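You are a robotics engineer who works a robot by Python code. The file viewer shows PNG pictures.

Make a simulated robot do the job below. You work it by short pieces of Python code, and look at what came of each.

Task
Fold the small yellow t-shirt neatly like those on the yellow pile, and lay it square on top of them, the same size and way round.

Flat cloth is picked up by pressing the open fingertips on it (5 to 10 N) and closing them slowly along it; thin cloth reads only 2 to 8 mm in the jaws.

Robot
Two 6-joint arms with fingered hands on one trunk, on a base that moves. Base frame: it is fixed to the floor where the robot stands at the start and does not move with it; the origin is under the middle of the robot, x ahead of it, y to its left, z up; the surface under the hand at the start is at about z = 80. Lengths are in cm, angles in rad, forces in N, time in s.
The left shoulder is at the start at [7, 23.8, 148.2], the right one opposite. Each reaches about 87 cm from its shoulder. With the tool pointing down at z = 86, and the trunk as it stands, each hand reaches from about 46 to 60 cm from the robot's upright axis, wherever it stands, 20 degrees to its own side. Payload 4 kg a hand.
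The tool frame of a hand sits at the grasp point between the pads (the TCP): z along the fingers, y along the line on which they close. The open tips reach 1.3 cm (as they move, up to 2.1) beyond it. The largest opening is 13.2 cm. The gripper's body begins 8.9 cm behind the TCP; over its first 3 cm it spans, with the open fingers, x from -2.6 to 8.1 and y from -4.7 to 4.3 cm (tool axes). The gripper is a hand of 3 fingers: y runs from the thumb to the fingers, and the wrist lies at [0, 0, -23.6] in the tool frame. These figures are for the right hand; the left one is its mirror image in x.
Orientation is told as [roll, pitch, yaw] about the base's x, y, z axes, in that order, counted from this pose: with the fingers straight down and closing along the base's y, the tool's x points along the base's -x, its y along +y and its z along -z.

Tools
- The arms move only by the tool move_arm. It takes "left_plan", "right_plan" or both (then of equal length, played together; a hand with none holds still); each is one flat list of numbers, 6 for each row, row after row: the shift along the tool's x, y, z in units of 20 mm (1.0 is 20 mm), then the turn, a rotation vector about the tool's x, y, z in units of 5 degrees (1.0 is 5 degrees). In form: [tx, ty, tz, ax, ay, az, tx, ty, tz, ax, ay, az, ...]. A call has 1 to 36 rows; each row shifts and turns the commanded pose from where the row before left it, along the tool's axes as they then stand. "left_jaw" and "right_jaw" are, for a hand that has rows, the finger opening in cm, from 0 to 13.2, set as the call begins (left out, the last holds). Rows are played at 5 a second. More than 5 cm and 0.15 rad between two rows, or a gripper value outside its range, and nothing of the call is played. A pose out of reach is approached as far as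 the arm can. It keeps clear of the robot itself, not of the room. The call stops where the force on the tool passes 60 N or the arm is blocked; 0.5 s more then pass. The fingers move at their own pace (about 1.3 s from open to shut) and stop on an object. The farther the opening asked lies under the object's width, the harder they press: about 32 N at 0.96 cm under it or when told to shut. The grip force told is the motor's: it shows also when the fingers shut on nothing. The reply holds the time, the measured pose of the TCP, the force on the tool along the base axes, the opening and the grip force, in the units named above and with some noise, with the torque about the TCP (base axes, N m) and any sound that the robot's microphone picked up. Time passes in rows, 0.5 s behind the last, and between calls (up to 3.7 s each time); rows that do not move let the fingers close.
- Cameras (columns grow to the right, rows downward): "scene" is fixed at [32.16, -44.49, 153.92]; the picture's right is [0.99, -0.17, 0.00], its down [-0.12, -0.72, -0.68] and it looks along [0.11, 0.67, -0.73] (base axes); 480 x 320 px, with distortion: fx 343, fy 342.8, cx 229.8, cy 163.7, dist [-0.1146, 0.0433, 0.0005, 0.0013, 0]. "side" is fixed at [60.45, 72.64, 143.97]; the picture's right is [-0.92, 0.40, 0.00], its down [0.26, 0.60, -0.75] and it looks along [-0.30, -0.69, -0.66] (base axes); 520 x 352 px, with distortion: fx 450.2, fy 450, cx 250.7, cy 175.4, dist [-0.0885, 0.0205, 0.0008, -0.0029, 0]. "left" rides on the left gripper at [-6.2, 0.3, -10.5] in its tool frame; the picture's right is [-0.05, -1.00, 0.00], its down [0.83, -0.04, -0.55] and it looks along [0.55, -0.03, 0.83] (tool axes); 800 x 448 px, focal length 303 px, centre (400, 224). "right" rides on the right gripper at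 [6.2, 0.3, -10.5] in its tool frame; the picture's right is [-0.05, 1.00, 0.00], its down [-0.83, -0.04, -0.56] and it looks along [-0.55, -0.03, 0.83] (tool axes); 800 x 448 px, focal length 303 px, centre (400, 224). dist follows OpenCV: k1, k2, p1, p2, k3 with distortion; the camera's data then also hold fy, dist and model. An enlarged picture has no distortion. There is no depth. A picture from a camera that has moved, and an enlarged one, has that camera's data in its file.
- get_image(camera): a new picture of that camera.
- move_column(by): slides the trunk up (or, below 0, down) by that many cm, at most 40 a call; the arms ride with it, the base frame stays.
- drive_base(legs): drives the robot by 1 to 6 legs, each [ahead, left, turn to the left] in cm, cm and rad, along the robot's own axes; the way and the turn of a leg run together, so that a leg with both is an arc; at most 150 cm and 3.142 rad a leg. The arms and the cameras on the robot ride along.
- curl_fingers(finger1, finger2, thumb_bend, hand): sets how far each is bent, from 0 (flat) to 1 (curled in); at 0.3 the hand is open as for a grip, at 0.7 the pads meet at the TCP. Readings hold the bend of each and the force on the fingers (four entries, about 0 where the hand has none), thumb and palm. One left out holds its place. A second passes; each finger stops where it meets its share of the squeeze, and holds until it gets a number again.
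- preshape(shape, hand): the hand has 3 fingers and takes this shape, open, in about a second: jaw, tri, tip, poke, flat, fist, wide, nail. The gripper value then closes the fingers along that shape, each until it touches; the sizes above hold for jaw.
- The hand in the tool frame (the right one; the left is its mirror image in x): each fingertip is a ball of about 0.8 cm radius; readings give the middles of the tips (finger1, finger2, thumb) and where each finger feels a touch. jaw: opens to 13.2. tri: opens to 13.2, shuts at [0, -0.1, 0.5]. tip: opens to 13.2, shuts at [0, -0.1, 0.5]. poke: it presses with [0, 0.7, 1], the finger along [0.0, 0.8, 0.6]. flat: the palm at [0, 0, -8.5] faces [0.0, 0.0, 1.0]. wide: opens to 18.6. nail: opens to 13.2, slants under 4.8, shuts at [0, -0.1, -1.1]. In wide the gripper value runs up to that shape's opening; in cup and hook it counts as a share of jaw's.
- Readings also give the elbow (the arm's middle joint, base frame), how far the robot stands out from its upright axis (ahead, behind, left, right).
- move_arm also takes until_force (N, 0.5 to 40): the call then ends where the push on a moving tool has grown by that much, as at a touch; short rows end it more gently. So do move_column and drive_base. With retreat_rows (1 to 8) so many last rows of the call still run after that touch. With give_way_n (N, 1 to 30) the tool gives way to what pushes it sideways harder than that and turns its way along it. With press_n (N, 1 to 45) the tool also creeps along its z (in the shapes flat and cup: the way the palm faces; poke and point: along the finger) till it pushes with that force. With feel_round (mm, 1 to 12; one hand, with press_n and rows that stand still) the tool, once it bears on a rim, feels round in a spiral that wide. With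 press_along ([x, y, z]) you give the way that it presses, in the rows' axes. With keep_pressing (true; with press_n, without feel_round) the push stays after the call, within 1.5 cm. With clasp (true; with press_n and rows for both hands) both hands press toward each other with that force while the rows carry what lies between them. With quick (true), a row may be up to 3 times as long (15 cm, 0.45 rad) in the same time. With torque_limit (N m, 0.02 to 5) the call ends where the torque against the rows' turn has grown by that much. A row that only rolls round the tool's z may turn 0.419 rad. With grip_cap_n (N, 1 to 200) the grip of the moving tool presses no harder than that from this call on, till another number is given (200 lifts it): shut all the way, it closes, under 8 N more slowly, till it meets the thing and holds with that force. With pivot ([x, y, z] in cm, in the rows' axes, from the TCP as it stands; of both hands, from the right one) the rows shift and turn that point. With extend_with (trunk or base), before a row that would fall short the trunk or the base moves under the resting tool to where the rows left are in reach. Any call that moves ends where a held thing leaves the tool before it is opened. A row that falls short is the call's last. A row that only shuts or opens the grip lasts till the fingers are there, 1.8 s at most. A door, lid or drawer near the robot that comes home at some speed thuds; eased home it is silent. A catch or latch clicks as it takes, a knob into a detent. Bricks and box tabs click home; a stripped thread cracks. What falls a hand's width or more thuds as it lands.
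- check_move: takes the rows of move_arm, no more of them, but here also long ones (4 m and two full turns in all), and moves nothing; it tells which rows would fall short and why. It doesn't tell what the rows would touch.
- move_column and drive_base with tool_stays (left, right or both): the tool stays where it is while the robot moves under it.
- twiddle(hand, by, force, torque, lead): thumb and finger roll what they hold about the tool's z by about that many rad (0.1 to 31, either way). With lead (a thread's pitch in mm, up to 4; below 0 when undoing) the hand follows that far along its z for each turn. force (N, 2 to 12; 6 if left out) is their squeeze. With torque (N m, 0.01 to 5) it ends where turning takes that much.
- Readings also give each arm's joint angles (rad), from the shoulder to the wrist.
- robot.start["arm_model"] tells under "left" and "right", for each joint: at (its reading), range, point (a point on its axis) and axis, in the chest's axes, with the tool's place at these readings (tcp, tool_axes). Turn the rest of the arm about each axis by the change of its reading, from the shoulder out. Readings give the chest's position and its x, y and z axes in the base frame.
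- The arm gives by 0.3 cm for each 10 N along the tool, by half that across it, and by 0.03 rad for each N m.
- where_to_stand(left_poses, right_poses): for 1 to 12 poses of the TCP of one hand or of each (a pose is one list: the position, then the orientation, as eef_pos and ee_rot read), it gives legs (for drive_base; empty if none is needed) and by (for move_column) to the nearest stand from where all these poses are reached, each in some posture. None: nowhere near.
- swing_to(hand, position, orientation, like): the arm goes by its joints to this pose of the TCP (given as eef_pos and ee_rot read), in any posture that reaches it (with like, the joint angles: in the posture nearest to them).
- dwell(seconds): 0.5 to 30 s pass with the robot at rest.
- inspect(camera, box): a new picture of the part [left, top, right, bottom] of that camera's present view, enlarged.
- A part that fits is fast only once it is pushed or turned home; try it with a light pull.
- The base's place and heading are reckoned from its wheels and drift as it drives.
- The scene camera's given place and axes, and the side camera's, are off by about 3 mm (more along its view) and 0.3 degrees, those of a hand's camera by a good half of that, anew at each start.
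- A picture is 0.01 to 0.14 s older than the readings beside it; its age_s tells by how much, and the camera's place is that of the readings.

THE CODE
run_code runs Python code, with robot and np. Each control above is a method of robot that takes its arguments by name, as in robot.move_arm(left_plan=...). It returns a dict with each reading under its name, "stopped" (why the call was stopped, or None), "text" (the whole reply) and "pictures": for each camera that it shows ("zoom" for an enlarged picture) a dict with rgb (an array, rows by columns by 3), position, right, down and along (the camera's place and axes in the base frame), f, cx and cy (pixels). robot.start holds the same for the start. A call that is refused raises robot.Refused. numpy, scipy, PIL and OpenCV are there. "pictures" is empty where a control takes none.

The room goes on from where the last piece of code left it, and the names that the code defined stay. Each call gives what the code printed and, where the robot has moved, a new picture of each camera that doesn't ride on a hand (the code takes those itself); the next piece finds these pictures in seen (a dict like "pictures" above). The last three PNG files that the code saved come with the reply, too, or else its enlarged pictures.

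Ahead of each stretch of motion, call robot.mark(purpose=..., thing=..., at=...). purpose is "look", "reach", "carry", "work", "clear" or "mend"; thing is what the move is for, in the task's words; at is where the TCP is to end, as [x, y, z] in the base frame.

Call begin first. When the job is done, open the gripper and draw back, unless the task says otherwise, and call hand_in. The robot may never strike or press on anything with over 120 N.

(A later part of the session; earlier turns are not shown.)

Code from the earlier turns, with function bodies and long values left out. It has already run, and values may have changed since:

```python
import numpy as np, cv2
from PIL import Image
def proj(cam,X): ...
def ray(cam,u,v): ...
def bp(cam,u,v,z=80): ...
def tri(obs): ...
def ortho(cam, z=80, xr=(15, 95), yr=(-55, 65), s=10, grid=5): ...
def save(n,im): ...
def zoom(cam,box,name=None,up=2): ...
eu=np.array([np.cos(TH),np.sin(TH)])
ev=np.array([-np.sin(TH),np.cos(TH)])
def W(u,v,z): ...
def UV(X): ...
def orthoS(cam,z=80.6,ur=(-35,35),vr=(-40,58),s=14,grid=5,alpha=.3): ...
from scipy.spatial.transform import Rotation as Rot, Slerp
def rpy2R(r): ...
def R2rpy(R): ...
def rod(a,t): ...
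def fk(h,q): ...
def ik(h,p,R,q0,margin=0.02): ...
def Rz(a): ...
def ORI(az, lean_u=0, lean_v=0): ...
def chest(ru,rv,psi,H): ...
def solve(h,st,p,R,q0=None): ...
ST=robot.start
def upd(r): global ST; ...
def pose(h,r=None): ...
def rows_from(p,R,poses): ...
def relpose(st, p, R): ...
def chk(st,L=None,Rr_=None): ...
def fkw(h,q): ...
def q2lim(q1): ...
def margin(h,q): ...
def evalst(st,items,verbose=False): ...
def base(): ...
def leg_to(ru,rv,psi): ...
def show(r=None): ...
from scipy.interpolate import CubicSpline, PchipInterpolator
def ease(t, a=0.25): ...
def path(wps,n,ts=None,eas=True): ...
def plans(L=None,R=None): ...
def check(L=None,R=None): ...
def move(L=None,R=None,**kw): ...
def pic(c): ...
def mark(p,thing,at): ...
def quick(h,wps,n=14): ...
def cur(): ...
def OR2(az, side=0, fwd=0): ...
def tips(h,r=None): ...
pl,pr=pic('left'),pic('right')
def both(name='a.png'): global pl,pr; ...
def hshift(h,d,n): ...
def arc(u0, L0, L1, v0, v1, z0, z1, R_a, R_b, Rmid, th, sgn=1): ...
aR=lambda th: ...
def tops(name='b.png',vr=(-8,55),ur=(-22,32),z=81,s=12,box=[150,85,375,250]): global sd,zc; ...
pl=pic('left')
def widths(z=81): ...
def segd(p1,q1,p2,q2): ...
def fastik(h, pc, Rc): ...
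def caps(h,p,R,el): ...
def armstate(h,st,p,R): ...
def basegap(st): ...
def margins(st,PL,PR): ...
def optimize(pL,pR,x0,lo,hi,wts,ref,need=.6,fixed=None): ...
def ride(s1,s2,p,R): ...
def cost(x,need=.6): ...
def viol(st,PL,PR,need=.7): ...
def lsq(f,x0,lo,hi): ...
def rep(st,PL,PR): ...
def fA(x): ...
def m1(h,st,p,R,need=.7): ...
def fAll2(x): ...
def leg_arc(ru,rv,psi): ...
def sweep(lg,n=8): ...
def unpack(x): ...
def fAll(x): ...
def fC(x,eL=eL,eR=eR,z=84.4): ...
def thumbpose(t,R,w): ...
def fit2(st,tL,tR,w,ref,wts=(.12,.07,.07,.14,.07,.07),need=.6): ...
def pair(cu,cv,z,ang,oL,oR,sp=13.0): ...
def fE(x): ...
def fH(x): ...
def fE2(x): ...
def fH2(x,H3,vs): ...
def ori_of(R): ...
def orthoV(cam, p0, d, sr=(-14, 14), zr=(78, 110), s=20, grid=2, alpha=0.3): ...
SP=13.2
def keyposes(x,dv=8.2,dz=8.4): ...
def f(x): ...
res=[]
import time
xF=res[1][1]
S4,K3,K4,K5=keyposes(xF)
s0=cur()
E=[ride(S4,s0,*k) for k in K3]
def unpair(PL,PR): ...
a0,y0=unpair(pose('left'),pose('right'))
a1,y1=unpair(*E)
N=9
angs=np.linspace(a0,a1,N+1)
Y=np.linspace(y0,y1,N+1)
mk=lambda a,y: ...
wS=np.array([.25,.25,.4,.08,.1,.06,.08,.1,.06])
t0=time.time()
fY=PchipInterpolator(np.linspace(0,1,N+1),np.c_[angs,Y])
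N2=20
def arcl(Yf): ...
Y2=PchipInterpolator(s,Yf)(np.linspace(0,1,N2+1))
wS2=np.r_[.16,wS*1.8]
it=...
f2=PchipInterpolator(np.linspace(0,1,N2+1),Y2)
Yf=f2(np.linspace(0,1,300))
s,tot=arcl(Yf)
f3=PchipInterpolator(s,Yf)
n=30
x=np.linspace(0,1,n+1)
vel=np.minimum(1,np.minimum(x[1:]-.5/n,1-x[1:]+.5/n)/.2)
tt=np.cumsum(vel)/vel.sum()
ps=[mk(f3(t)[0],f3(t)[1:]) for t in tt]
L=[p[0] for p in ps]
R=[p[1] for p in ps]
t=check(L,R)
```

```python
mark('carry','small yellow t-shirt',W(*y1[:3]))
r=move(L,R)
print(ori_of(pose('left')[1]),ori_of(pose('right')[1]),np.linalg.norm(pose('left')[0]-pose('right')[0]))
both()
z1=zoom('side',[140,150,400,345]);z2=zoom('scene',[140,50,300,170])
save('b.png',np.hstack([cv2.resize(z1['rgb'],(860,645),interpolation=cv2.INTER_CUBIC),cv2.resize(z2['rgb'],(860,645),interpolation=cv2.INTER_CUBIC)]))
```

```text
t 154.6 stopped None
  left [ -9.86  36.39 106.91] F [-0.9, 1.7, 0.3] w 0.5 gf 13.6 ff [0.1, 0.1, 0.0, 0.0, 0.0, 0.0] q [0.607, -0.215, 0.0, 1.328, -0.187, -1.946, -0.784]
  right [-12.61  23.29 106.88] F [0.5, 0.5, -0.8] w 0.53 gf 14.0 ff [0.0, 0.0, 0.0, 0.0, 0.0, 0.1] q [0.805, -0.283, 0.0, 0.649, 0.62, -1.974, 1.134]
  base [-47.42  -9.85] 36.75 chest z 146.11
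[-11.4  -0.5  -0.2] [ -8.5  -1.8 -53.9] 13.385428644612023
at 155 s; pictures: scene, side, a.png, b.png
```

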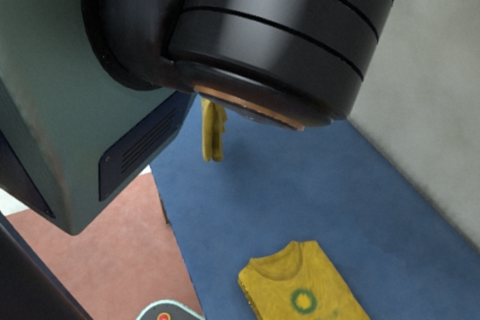

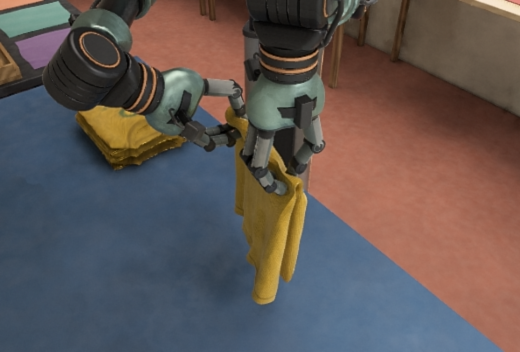

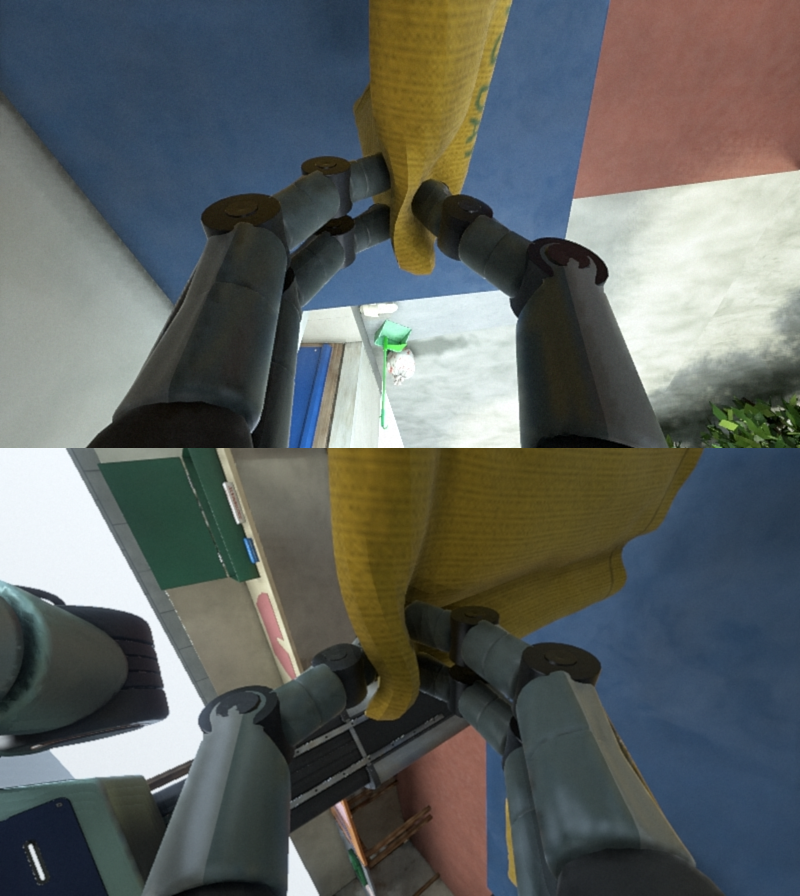

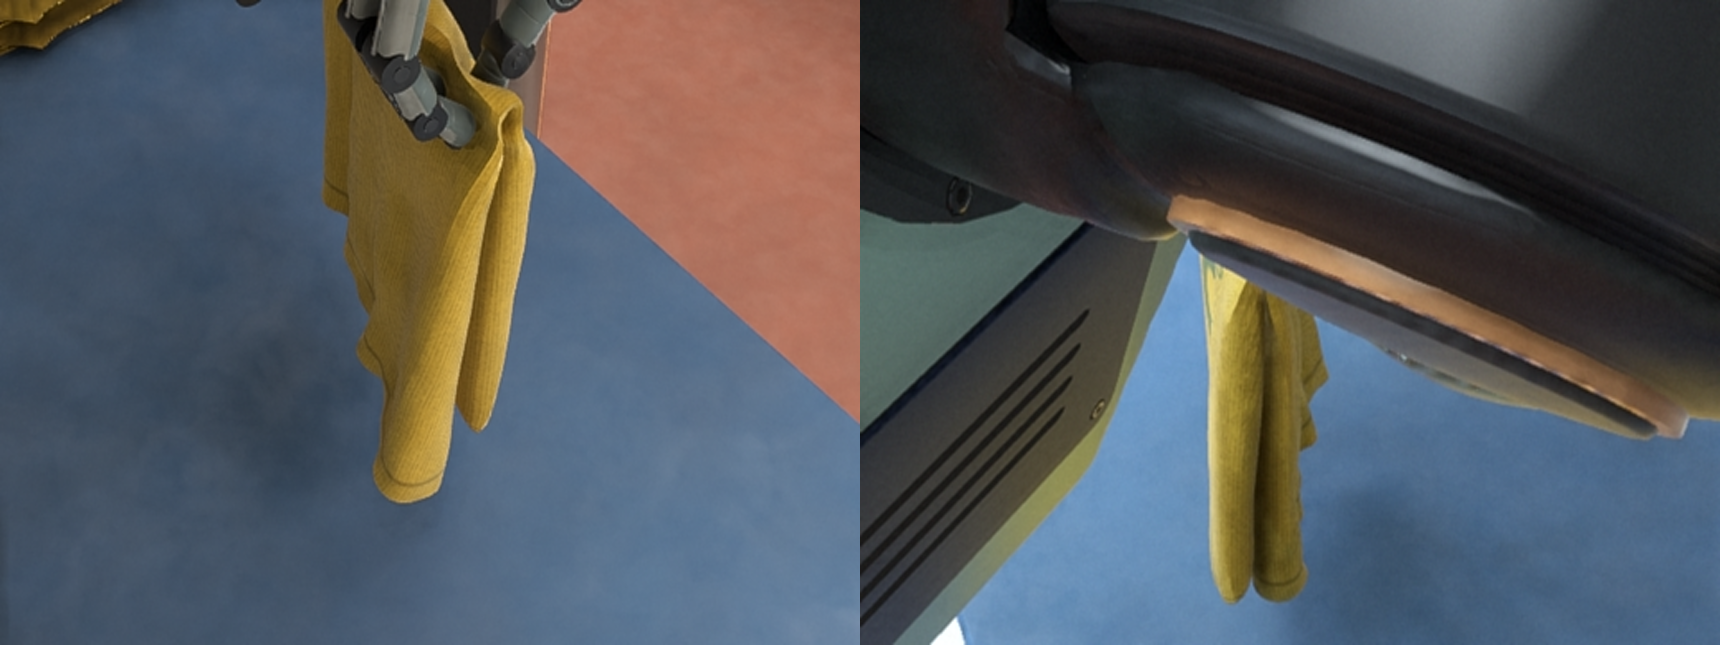

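```python
s0=cur()
S2=(S4[0],S4[1]+17.6,S4[2],s0[3])
lg=leg_arc(*S2[:3]);print(S2,lg);sweep(lg,10)
print({k:v for k,v in ST.items() if 'stand' in k or 'out' in k})
```

```text
(np.float64(-59.14817765916585), np.float64(22.781030258192153), np.float64(-40.44321966761911), 146.11) [-13.7937118615881, 34.81184614993222, -1.3472478942880457]
[-47.4  -9.9  36.7] [20.4  9.9] [array([ -9.9,  36.4, 106.9]), array([-12.6,  23.3, 106.9])]
[-50.5  -7.7  29. ] [24.8 14.2] [array([ -7. ,  33.1, 106.9]), array([-11.5,  20.5, 106.9])]
[-53.2  -5.1  21.3] [28.1 18.2] [array([ -4.7,  29.5, 106.9]), array([-10.8,  17.6, 106.9])]
[-55.6  -2.2  13.6] [30.2 21.9] [array([ -2.8,  25.5, 106.9]), array([-10.5,  14.6, 106.9])]
[-57.5   1.    5.9] [31.8 25.2] [array([ -1.5,  21.4, 106.9]), array([-10.6,  11.6, 106.9])]
[-59.    4.4  -1.8] [33.9 27.4] [array([ -0.8,  17.1, 106.9]), array([-11.1,   8.6, 106.9])]
[-60.    8.   -9.6] [36.6 27. ] [array([ -0.6,  12.8, 106.9]), array([-12. ,   5.7, 106.9])]
[-60.6  11.7 -17.3] [36.8 26.2] [array([ -1.1,   8.5, 106.9]), array([-13.3,   3. , 106.9])]
[-60.6  15.5 -25. ] [34.8 25. ] [array([ -2.1,   4.2, 106.9]), array([-14.9,   0.5, 106.9])]
[-60.1  19.2 -32.7] [31.8 23.2] [array([ -3.6,   0.2, 106.9]), array([-16.9,  -1.8, 106.9])]
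[-59.1  22.8 -40.4] [28.  21.1] [array([ -5.7,  -3.6, 106.9]), array([-19.1,  -3.8, 106.9])]
{"left joints allow a turn about the tool's z of": [2.094, -3.665], "right joints allow a turn about the tool's z of": [1.745, -4.014], 'stands out': [67.0, 25.0, 30.0, 30.0]}
at 155 s; pictures: none, as the robot has not moved
```

```python
mark('carry','small yellow t-shirt',W(-12.4,-3.7,106.9))
upd(robot.drive_base(legs=[lg]));show()
print(ori_of(pose('left')[1]),ori_of(pose('right')[1]))
both()
z1=zoom('side',[60,20,260,190]);z2=zoom('scene',[190,150,400,320])
save('b.png',np.hstack([cv2.resize(z1['rgb'],(824,700),interpolation=cv2.INTER_CUBIC),cv2.resize(z2['rgb'],(865,700),interpolation=cv2.INTER_CUBIC)]))
save('c.png',np.hstack([orthoS(pl,z=86,ur=(-28,2),vr=(-38,-2),s=20,grid=2),orthoS(pr,z=86,ur=(-28,2),vr=(-38,-2),s=20,grid=2)]))
```

```text
t 158.6 stopped None
  left [ -5.93  -3.86 106.93] F [1.3, 0.7, 0.2] w 0.5 gf 13.8 ff [0.0, 0.0, 0.0, 0.0, 0.0, 0.0] q [0.607, -0.216, 0.0, 1.326, -0.188, -1.946, -0.784]
  right [-19.24  -4.   106.91] F [0.4, -0.2, -0.7] w 0.53 gf 13.9 ff [0.0, 0.0, 0.1, 0.0, 0.1, 0.1] q [0.81, -0.283, 0.0, 0.639, 0.621, -1.97, 1.131]
  base [-59.14  22.48] -41.0 chest z 146.11
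[-89.   -0.5  -0.2] [-86.1  -1.8 -53.9]
at 159 s; pictures: scene, side, a.png, b.png, c.png
```

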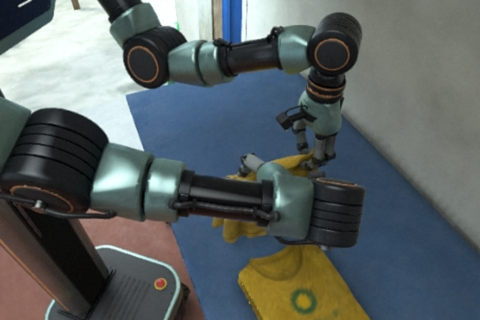

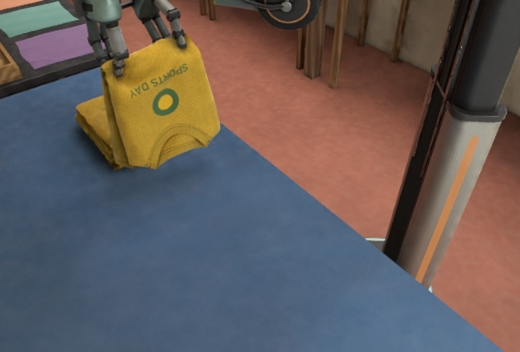

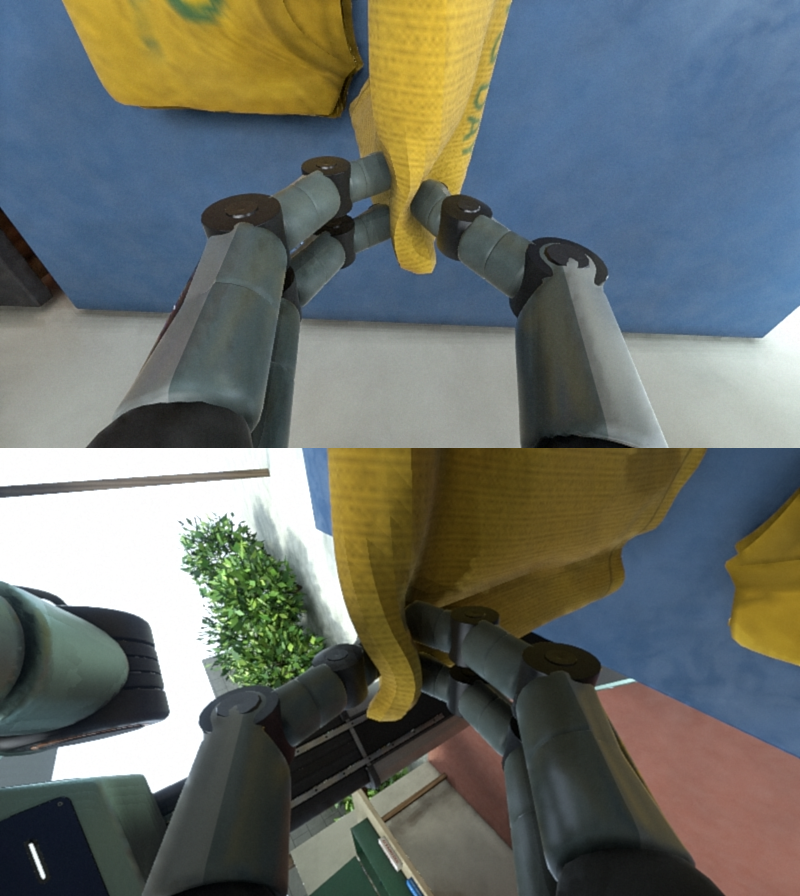

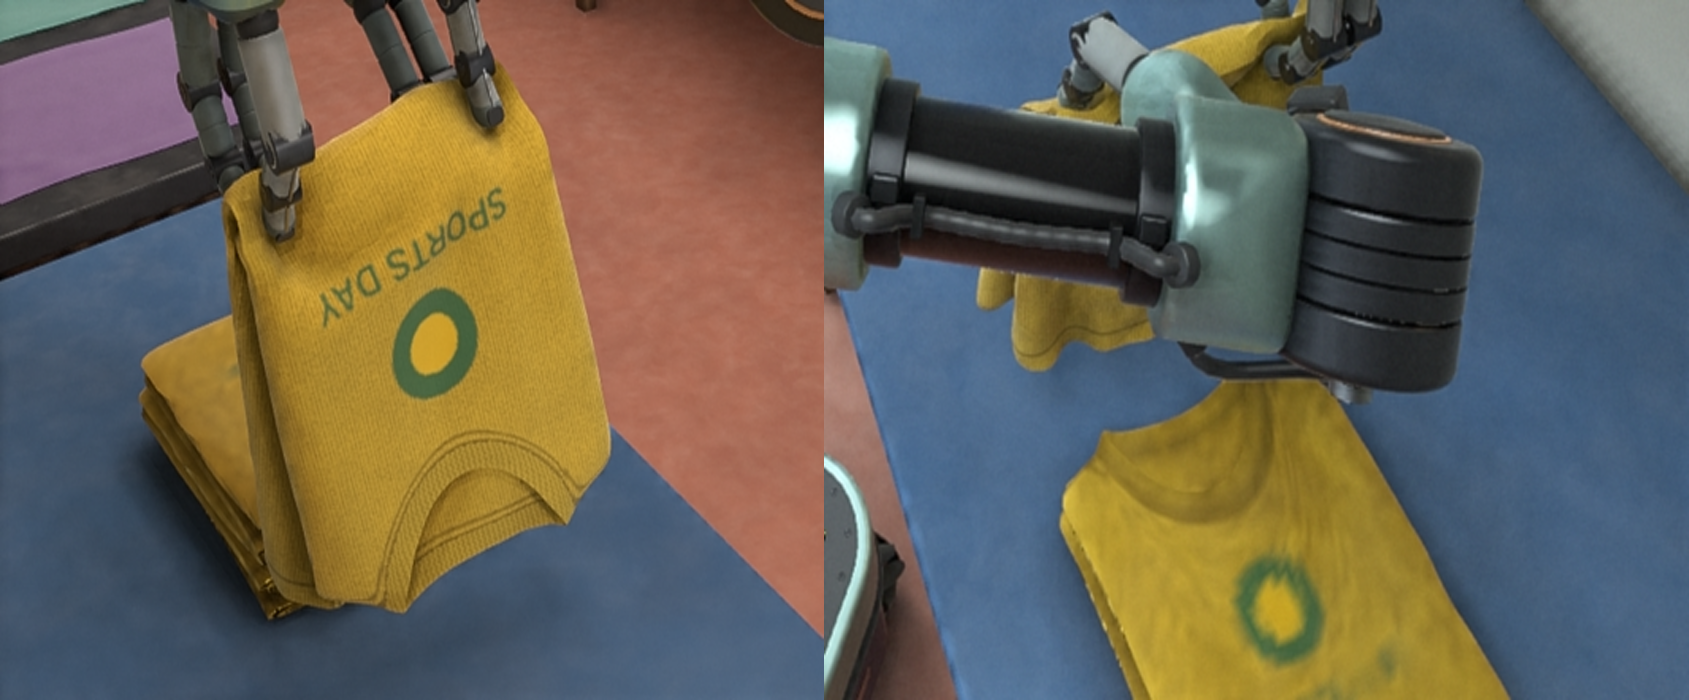

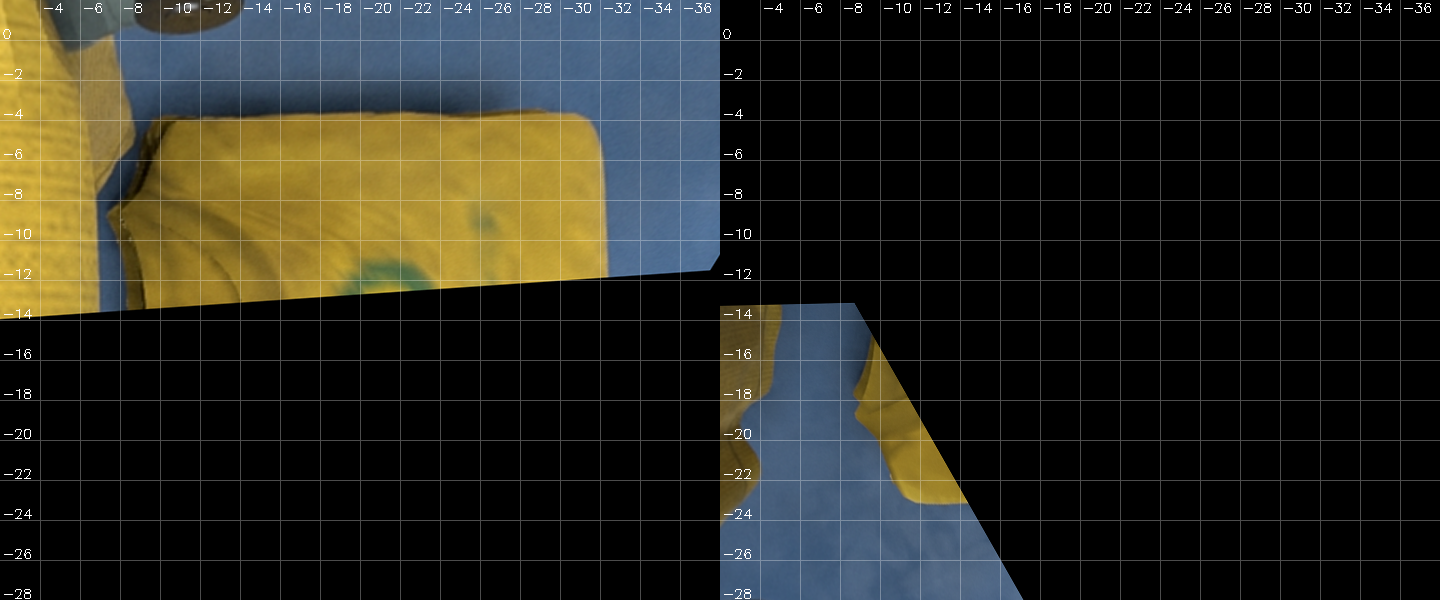

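```python
print(z1['rgb'].shape,z2['rgb'].shape)
s1=z1['rgb'].shape[1]/824;s2=z2['rgb'].shape[1]/865
X,e=tri([(z1,606*s1,458*s1),(z2,(985-824)*s2,307*s2)]);print('near shoulder',np.round(UV(X),2),e)
save('a.png',np.hstack([orthoV(z1,(0,-1.5),0,sr=(-28,2),zr=(80,112),s=22),orthoV(z2,(0,-3.5),0,sr=(-28,2),zr=(80,112),s=22)]))
for c,nm in ((z1,'side'),(z2,'scene')):
    for h in ('left','right'):
        p,Rr=pose(h);print(nm,h,np.round(proj(c,np.array([p+Rr@np.array(t) for t in ST[h+'_fingertips']]))/(s1 if nm=='side' else s2),0).tolist())
```

```text
(353, 520, 3) (320, 480, 3)
near shoulder [-24.17   1.61  80.6 ] [0.06198825193136177, 0.06198825193138136]
side left [[265.0, 154.0], [224.0, 167.0], [260.0, 172.0]]
side right [[447.0, 112.0], [480.0, 99.0], [472.0, 84.0]]
scene left [[463.0, 66.0], [498.0, 53.0], [462.0, 32.0]]
scene right [[286.0, 117.0], [249.0, 132.0], [258.0, 92.0]]
at 159 s; pictures: a.png
```

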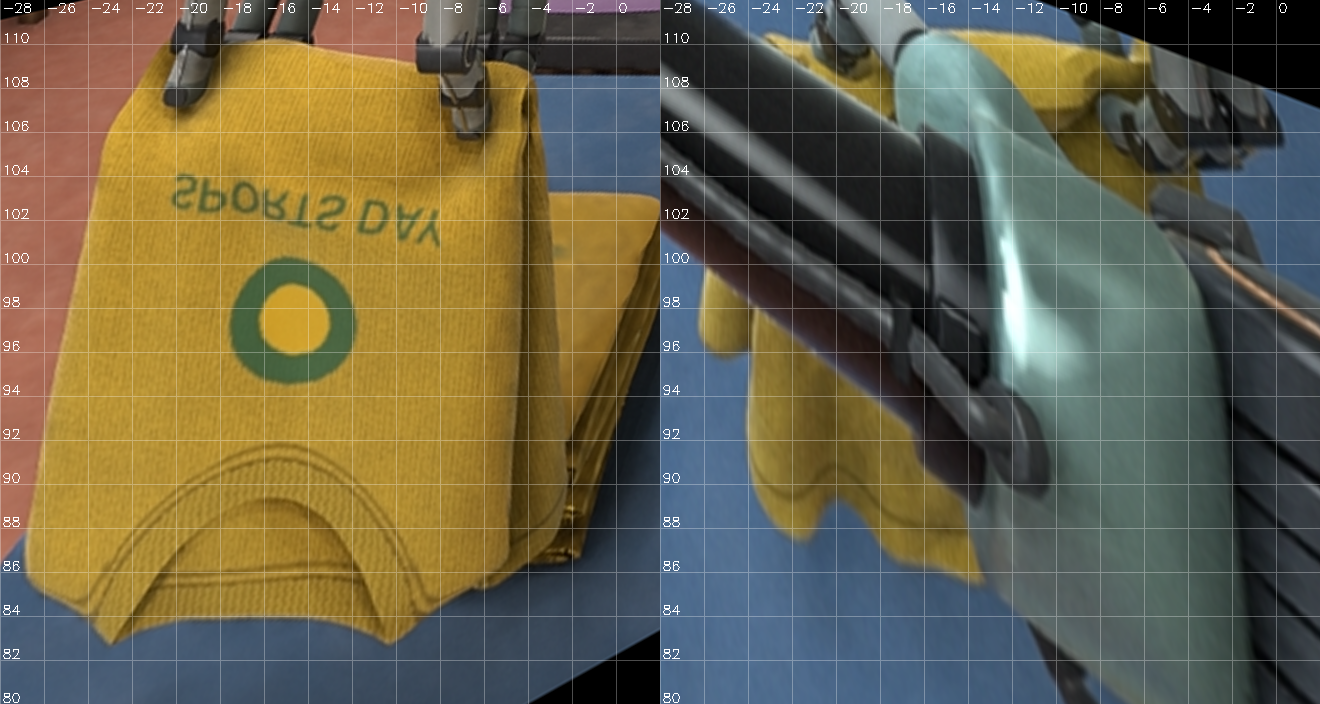

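```python
cS=lambda x,y:(z1,x*520/824,y*353/700)
cC=lambda x,y:(z2,(x-824)*480/865,y*320/700)
X,e=tri([cS(606,458),cC(987,307)]);print('near shoulder',np.round(UV(X),2),e)
X,e=tri([cS(275,585),(pl,351,106)]);print('far hem corner',np.round(UV(X),2),e)
def onv(c,v):
    cam,x,y=c;d=ray(cam,x,y);a=UV(cam['position']);b=UV(cam['position']+d)-a;t=(v-a[1])/b[1];return np.round(a+t*b,1)
for nm,c in (('near sh',cS(606,458)),('near collar',cS(568,523)),('far collar',cS(403,612)),('far sh',cS(315,597)),('ring',cS(434,343))):
    print(nm,[onv(c,v).tolist() for v in (2,1,0,-1,-2,-3)])
print(onv(cC(1030,368),-2),onv(cC(1030,368),-3),bp(pl,351,106,85.5),UV(bp(pl,351,106,85.5)))
for c,nm,sx,sy in ((z1,'side',824/520,700/353),(z2,'scene',865/480,700/320)):
    for h in ('left','right'):
        p,Rr=pose(h);print(nm,h,np.round(proj(c,np.array([p+Rr@np.array(t)-np.r_[.5*eu-.7*ev,0] for t in ST[h+'_fingertips']]))*[sx,sy],0).tolist())
save('a.png',np.hstack([orthoS(pl,z=86,ur=(-16,6),vr=(-14,8),s=28,grid=2),orthoS(pr,z=86,ur=(-30,-8),vr=(-14,8),s=28,grid=2)]))
```

```text
near shoulder [-24.23   1.47  88.23] [0.3295804483242846, 0.3295804483242794]
far hem corner [-4.41 -8.9  82.62] [0.16066383022966632, 0.16066383022965713]
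near sh [[-24.3, 2.0, 88.6], [-24.9, 1.0, 87.7], [-25.5, 0.0, 86.9], [-26.2, -1.0, 86.1], [-26.8, -2.0, 85.2], [-27.4, -3.0, 84.4]]
near collar [[-21.1, 2.0, 85.7], [-21.7, 1.0, 84.9], [-22.3, 0.0, 84.0], [-22.8, -1.0, 83.1], [-23.4, -2.0, 82.2], [-24.0, -3.0, 81.4]]
far collar [[-8.9, 2.0, 85.8], [-9.3, 1.0, 84.9], [-9.7, 0.0, 84.0], [-10.1, -1.0, 83.2], [-10.5, -2.0, 82.3], [-10.9, -3.0, 81.4]]
far sh [[-3.6, 2.0, 89.4], [-3.9, 1.0, 88.6], [-4.3, 0.0, 87.7], [-4.6, -1.0, 86.9], [-4.9, -2.0, 86.1], [-5.2, -3.0, 85.3]]
ring [[-13.0, 2.0, 99.8], [-13.5, 1.0, 99.1], [-14.0, 0.0, 98.5], [-14.4, -1.0, 97.8], [-14.9, -2.0, 97.1], [-15.3, -3.0, 96.5]]
[-22.1  -2.   85.5] [-22.5  -3.   87.4] [56.7696528  -7.63004031 85.5       ] [-4.90181895 -8.59316318 85.5       ]
side left [[279.0, 195.0], [238.0, 212.0], [274.0, 218.0]]
side right [[460.0, 143.0], [494.0, 126.0], [485.0, 108.0]]
scene left [[449.0, 73.0], [484.0, 57.0], [448.0, 32.0]]
scene right [[273.0, 135.0], [235.0, 153.0], [245.0, 104.0]]
at 159 s; pictures: a.png
```

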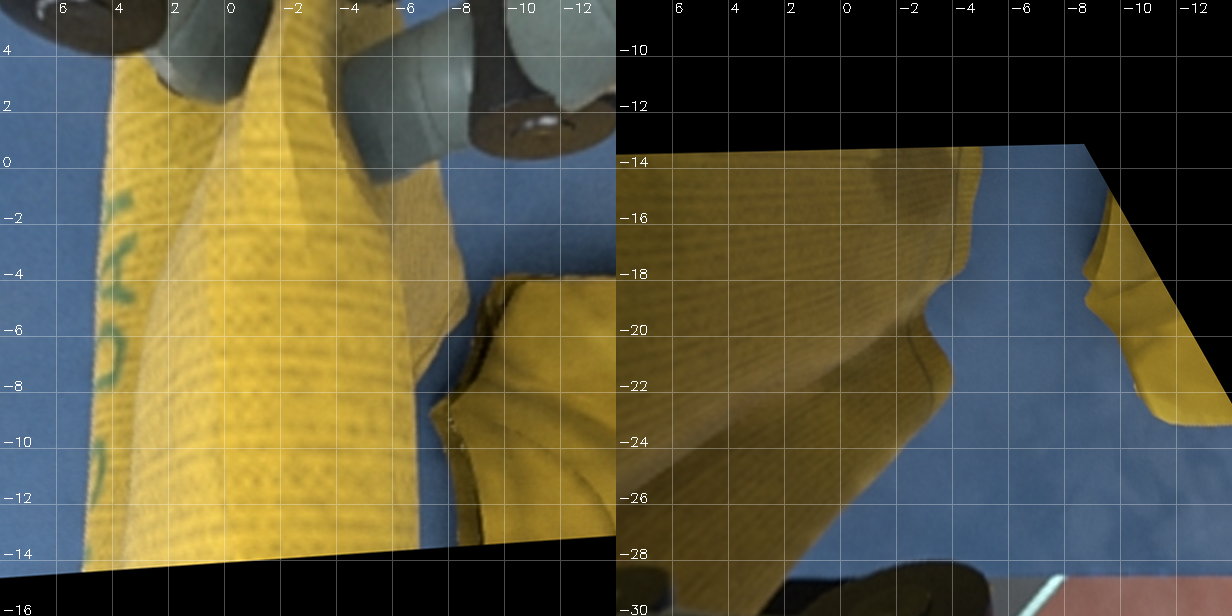

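```python
def pics():
    global z1,z2
    both()
    z1=zoom('side',[40,30,262,180]);z2=zoom('scene',[195,190,390,320])
    save('b.png',np.hstack([cv2.resize(z1['rgb'],(936,635),interpolation=cv2.INTER_CUBIC),cv2.resize(z2['rgb'],(952,635),interpolation=cv2.INTER_CUBIC)]))
mark('carry','small yellow t-shirt',W(-12.5,-15.8,103.8))
r=upd(robot.move_column(by=-3.1));show()
if r['stopped'] is None:
    S3=(S4[0]-.05,S4[1]+5.6,S4[2],cur()[3])
    lg=leg_arc(*S3[:3]);print(lg)
    upd(robot.drive_base(legs=[lg]));show()
pics()
```

```text
t 160.4 stopped None
  left [ -6.03  -3.91 103.94] F [1.2, 1.0, 0.2] w 0.48 gf 14.0 ff [0.1, 0.1, 0.0, 0.0, 0.1, 0.0] q [0.606, -0.218, 0.0, 1.333, -0.188, -1.948, -0.784]
  right [-19.32  -4.01 103.84] F [0.3, -0.1, -0.4] w 0.53 gf 13.4 ff [0.0, 0.0, 0.0, 0.1, 0.1, 0.0] q [0.806, -0.283, 0.0, 0.646, 0.62, -1.974, 1.133]
  base [-59.14  22.45] -40.89 chest z 143.03
[7.560978911799629, -8.884395197316731, 0.0077521057119542824]
t 162.3 stopped None
  left [ -5.83 -15.35 103.81] F [1.3, 1.4, 0.2] w 0.5 gf 14.1 ff [0.0, 0.0, 0.1, 0.0, 0.1, 0.1] q [0.606, -0.218, 0.0, 1.332, -0.188, -1.948, -0.784]
  right [-19.14 -15.6  103.77] F [0.2, -0.4, -0.4] w 0.53 gf 13.6 ff [0.0, 0.0, 0.0, 0.0, 0.1, 0.0] q [0.805, -0.283, 0.0, 0.649, 0.62, -1.974, 1.133]
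  base [-59.43  11.2 ] -40.72 chest z 143.02
at 163 s; pictures: scene, side, a.png, b.png
```

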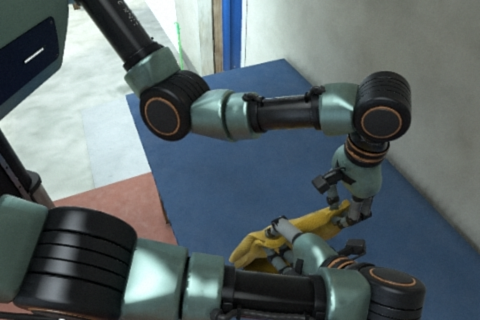

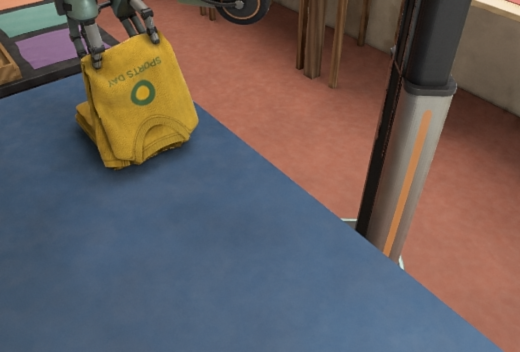

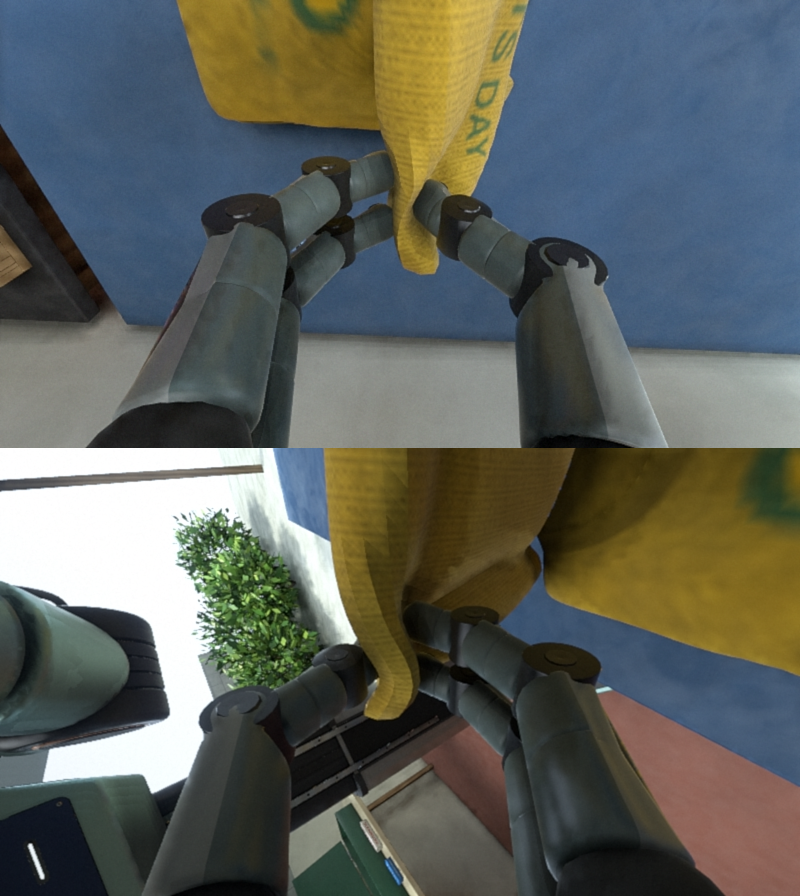

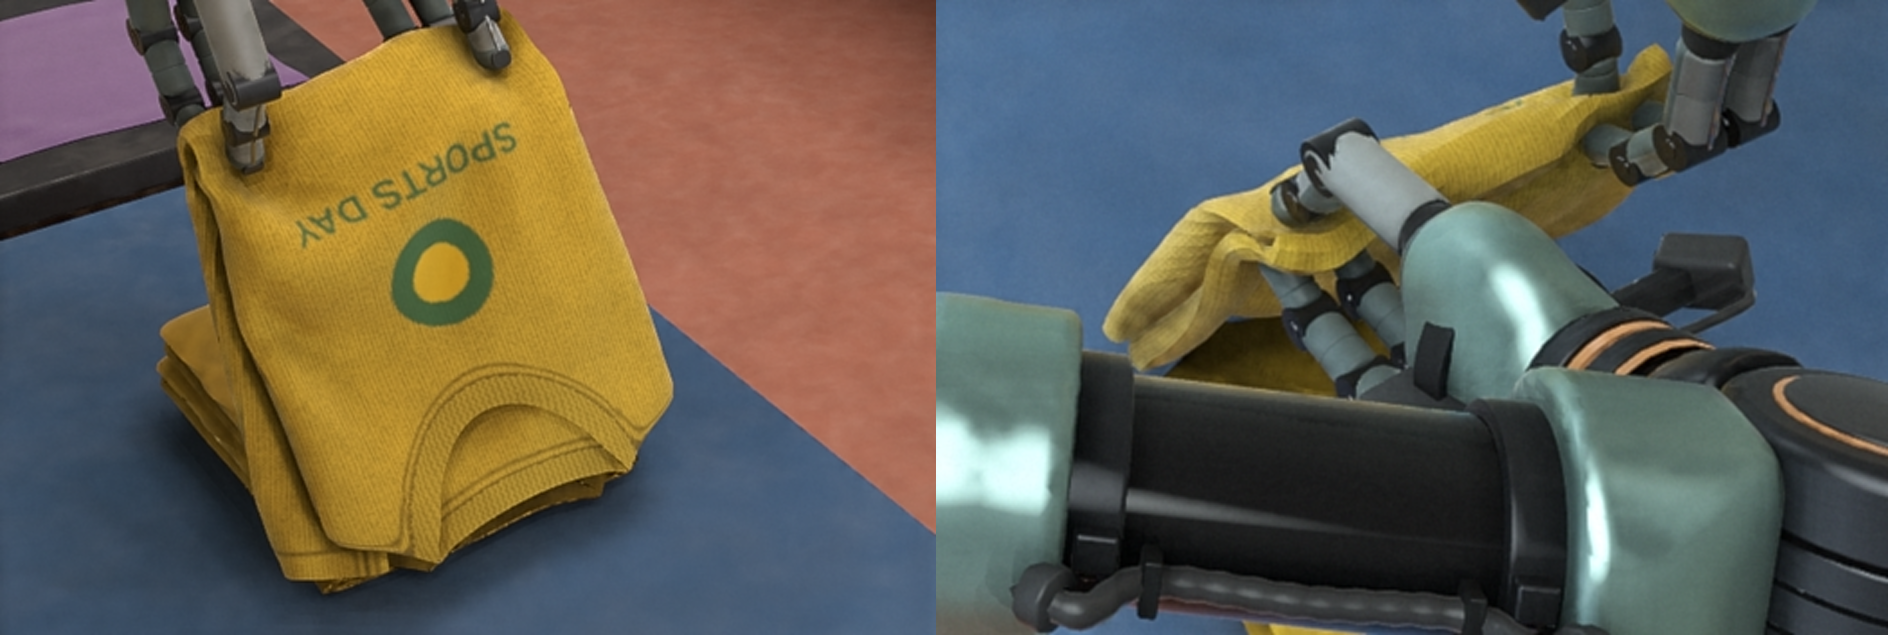

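```python
cS=lambda x,y:(z1,x*520/936,y*z1['rgb'].shape[0]/635)
cC=lambda x,y:(z2,(x-936)*480/952,y*z2['rgb'].shape[0]/635)
print(z1['rgb'].shape,z2['rgb'].shape)
X,e=tri([cS(671,392),cC(1108,333)]);print('near shoulder',np.round(UV(X),2),e)
for nm,c in (('near sh',cS(671,392)),('near collar',cS(632,474)),('far collar',cS(435,566)),('far sh',cS(328,542)),('far hem',cS(288,577)),('ring',cS(442,272))):
    print(nm,[onv(c,v).tolist() for v in (-3,-4,-5,-6,-7,-8,-9)])
X,e=tri([cS(435,566),(pl,512,80)]);print('far collar',np.round(UV(X),2),e)
save('c.png',np.hstack([orthoS(pl,z=86,ur=(-28,2),vr=(-38,-2),s=20,grid=2),orthoS(pr,z=86,ur=(-28,2),vr=(-38,-2),s=20,grid=2)]))
```

```text
(353, 520, 3) (320, 480, 3)
near shoulder [-24.01  -6.55  86.27] [0.24769761275845079, 0.2476976127584551]
near sh [[-22.3, -3.0, 88.9], [-22.9, -4.0, 88.2], [-23.4, -5.0, 87.4], [-24.0, -6.0, 86.6], [-24.5, -7.0, 85.9], [-25.1, -8.0, 85.1], [-25.6, -9.0, 84.3]]
near collar [[-19.5, -3.0, 84.8], [-20.0, -4.0, 84.0], [-20.5, -5.0, 83.2], [-21.1, -6.0, 82.4], [-21.6, -7.0, 81.5], [-22.1, -8.0, 80.7], [-22.6, -9.0, 79.9]]
far collar [[-7.9, -3.0, 84.3], [-8.2, -4.0, 83.4], [-8.6, -5.0, 82.6], [-8.9, -6.0, 81.8], [-9.3, -7.0, 80.9], [-9.6, -8.0, 80.1], [-10.0, -9.0, 79.3]]
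far sh [[-2.9, -3.0, 88.2], [-3.2, -4.0, 87.4], [-3.5, -5.0, 86.7], [-3.8, -6.0, 85.9], [-4.1, -7.0, 85.1], [-4.3, -8.0, 84.3], [-4.6, -9.0, 83.5]]
far hem [[-0.7, -3.0, 87.2], [-0.9, -4.0, 86.4], [-1.2, -5.0, 85.6], [-1.4, -6.0, 84.8], [-1.7, -7.0, 84.0], [-1.9, -8.0, 83.2], [-2.2, -9.0, 82.4]]
ring [[-11.0, -3.0, 100.1], [-11.4, -4.0, 99.5], [-11.8, -5.0, 98.9], [-12.2, -6.0, 98.3], [-12.6, -7.0, 97.7], [-13.0, -8.0, 97.1], [-13.4, -9.0, 96.5]]
far collar [-8.44 -4.6  82.93] [0.004133458377977515, 0.004133458377977961]
at 163 s; pictures: c.png
```

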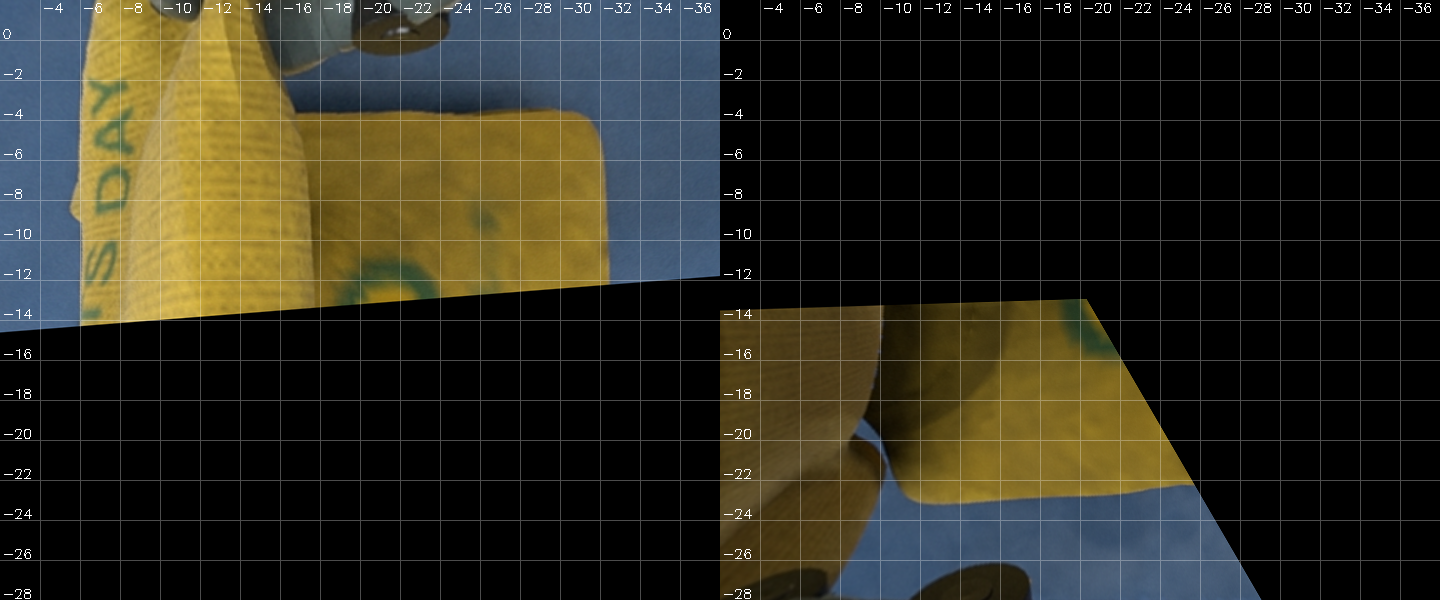

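```python
mark('carry','small yellow t-shirt',W(-12.5,-21.4,97.2))
r=upd(robot.move_column(by=S4[3]-cur()[3]));show()
pics();im1=np.array(Image.open('b.png'))
if r['stopped'] is None:
    lg=leg_arc(S4[0]-.15,S4[1]-.1,S4[2]);print(lg)
    upd(robot.drive_base(legs=[lg]));show()
pics();save('c.png',im1)
```

```text
t 164.2 stopped None
  left [ -5.86 -15.21  97.14] F [1.2, 1.0, 0.4] w 0.5 gf 14.0 ff [0.0, 0.0, 0.1, 0.0, 0.0, 0.1] q [0.607, -0.218, 0.0, 1.328, -0.188, -1.946, -0.784]
  right [-19.2  -15.41  97.12] F [0.1, -0.1, -0.3] w 0.53 gf 14.1 ff [0.1, 0.0, 0.0, 0.0, 0.1, 0.0] q [0.805, -0.283, 0.0, 0.649, 0.62, -1.976, 1.134]
  base [-59.42  11.22] -40.6 chest z 136.29
[4.084196945700715, -4.587463706664688, 0.002752105711954278]
t 166.5 stopped None
  left [ -5.63 -21.4   97.02] F [1.2, 1.2, -0.1] w 0.5 gf 14.3 ff [0.0, 0.0, 0.1, 0.0, 0.0, 0.1] q [0.607, -0.218, 0.0, 1.328, -0.188, -1.946, -0.784]
  right [-18.97 -21.71  96.99] F [0.7, 0.4, -0.8] w 0.53 gf 14.5 ff [0.1, 0.0, 0.0, 0.0, 0.1, 0.0] q [0.806, -0.281, 0.0, 0.644, 0.621, -1.974, 1.131]
  base [-59.26   4.69] -40.43 chest z 136.29
at 167 s; pictures: scene, side, a.png, b.png, c.png
```

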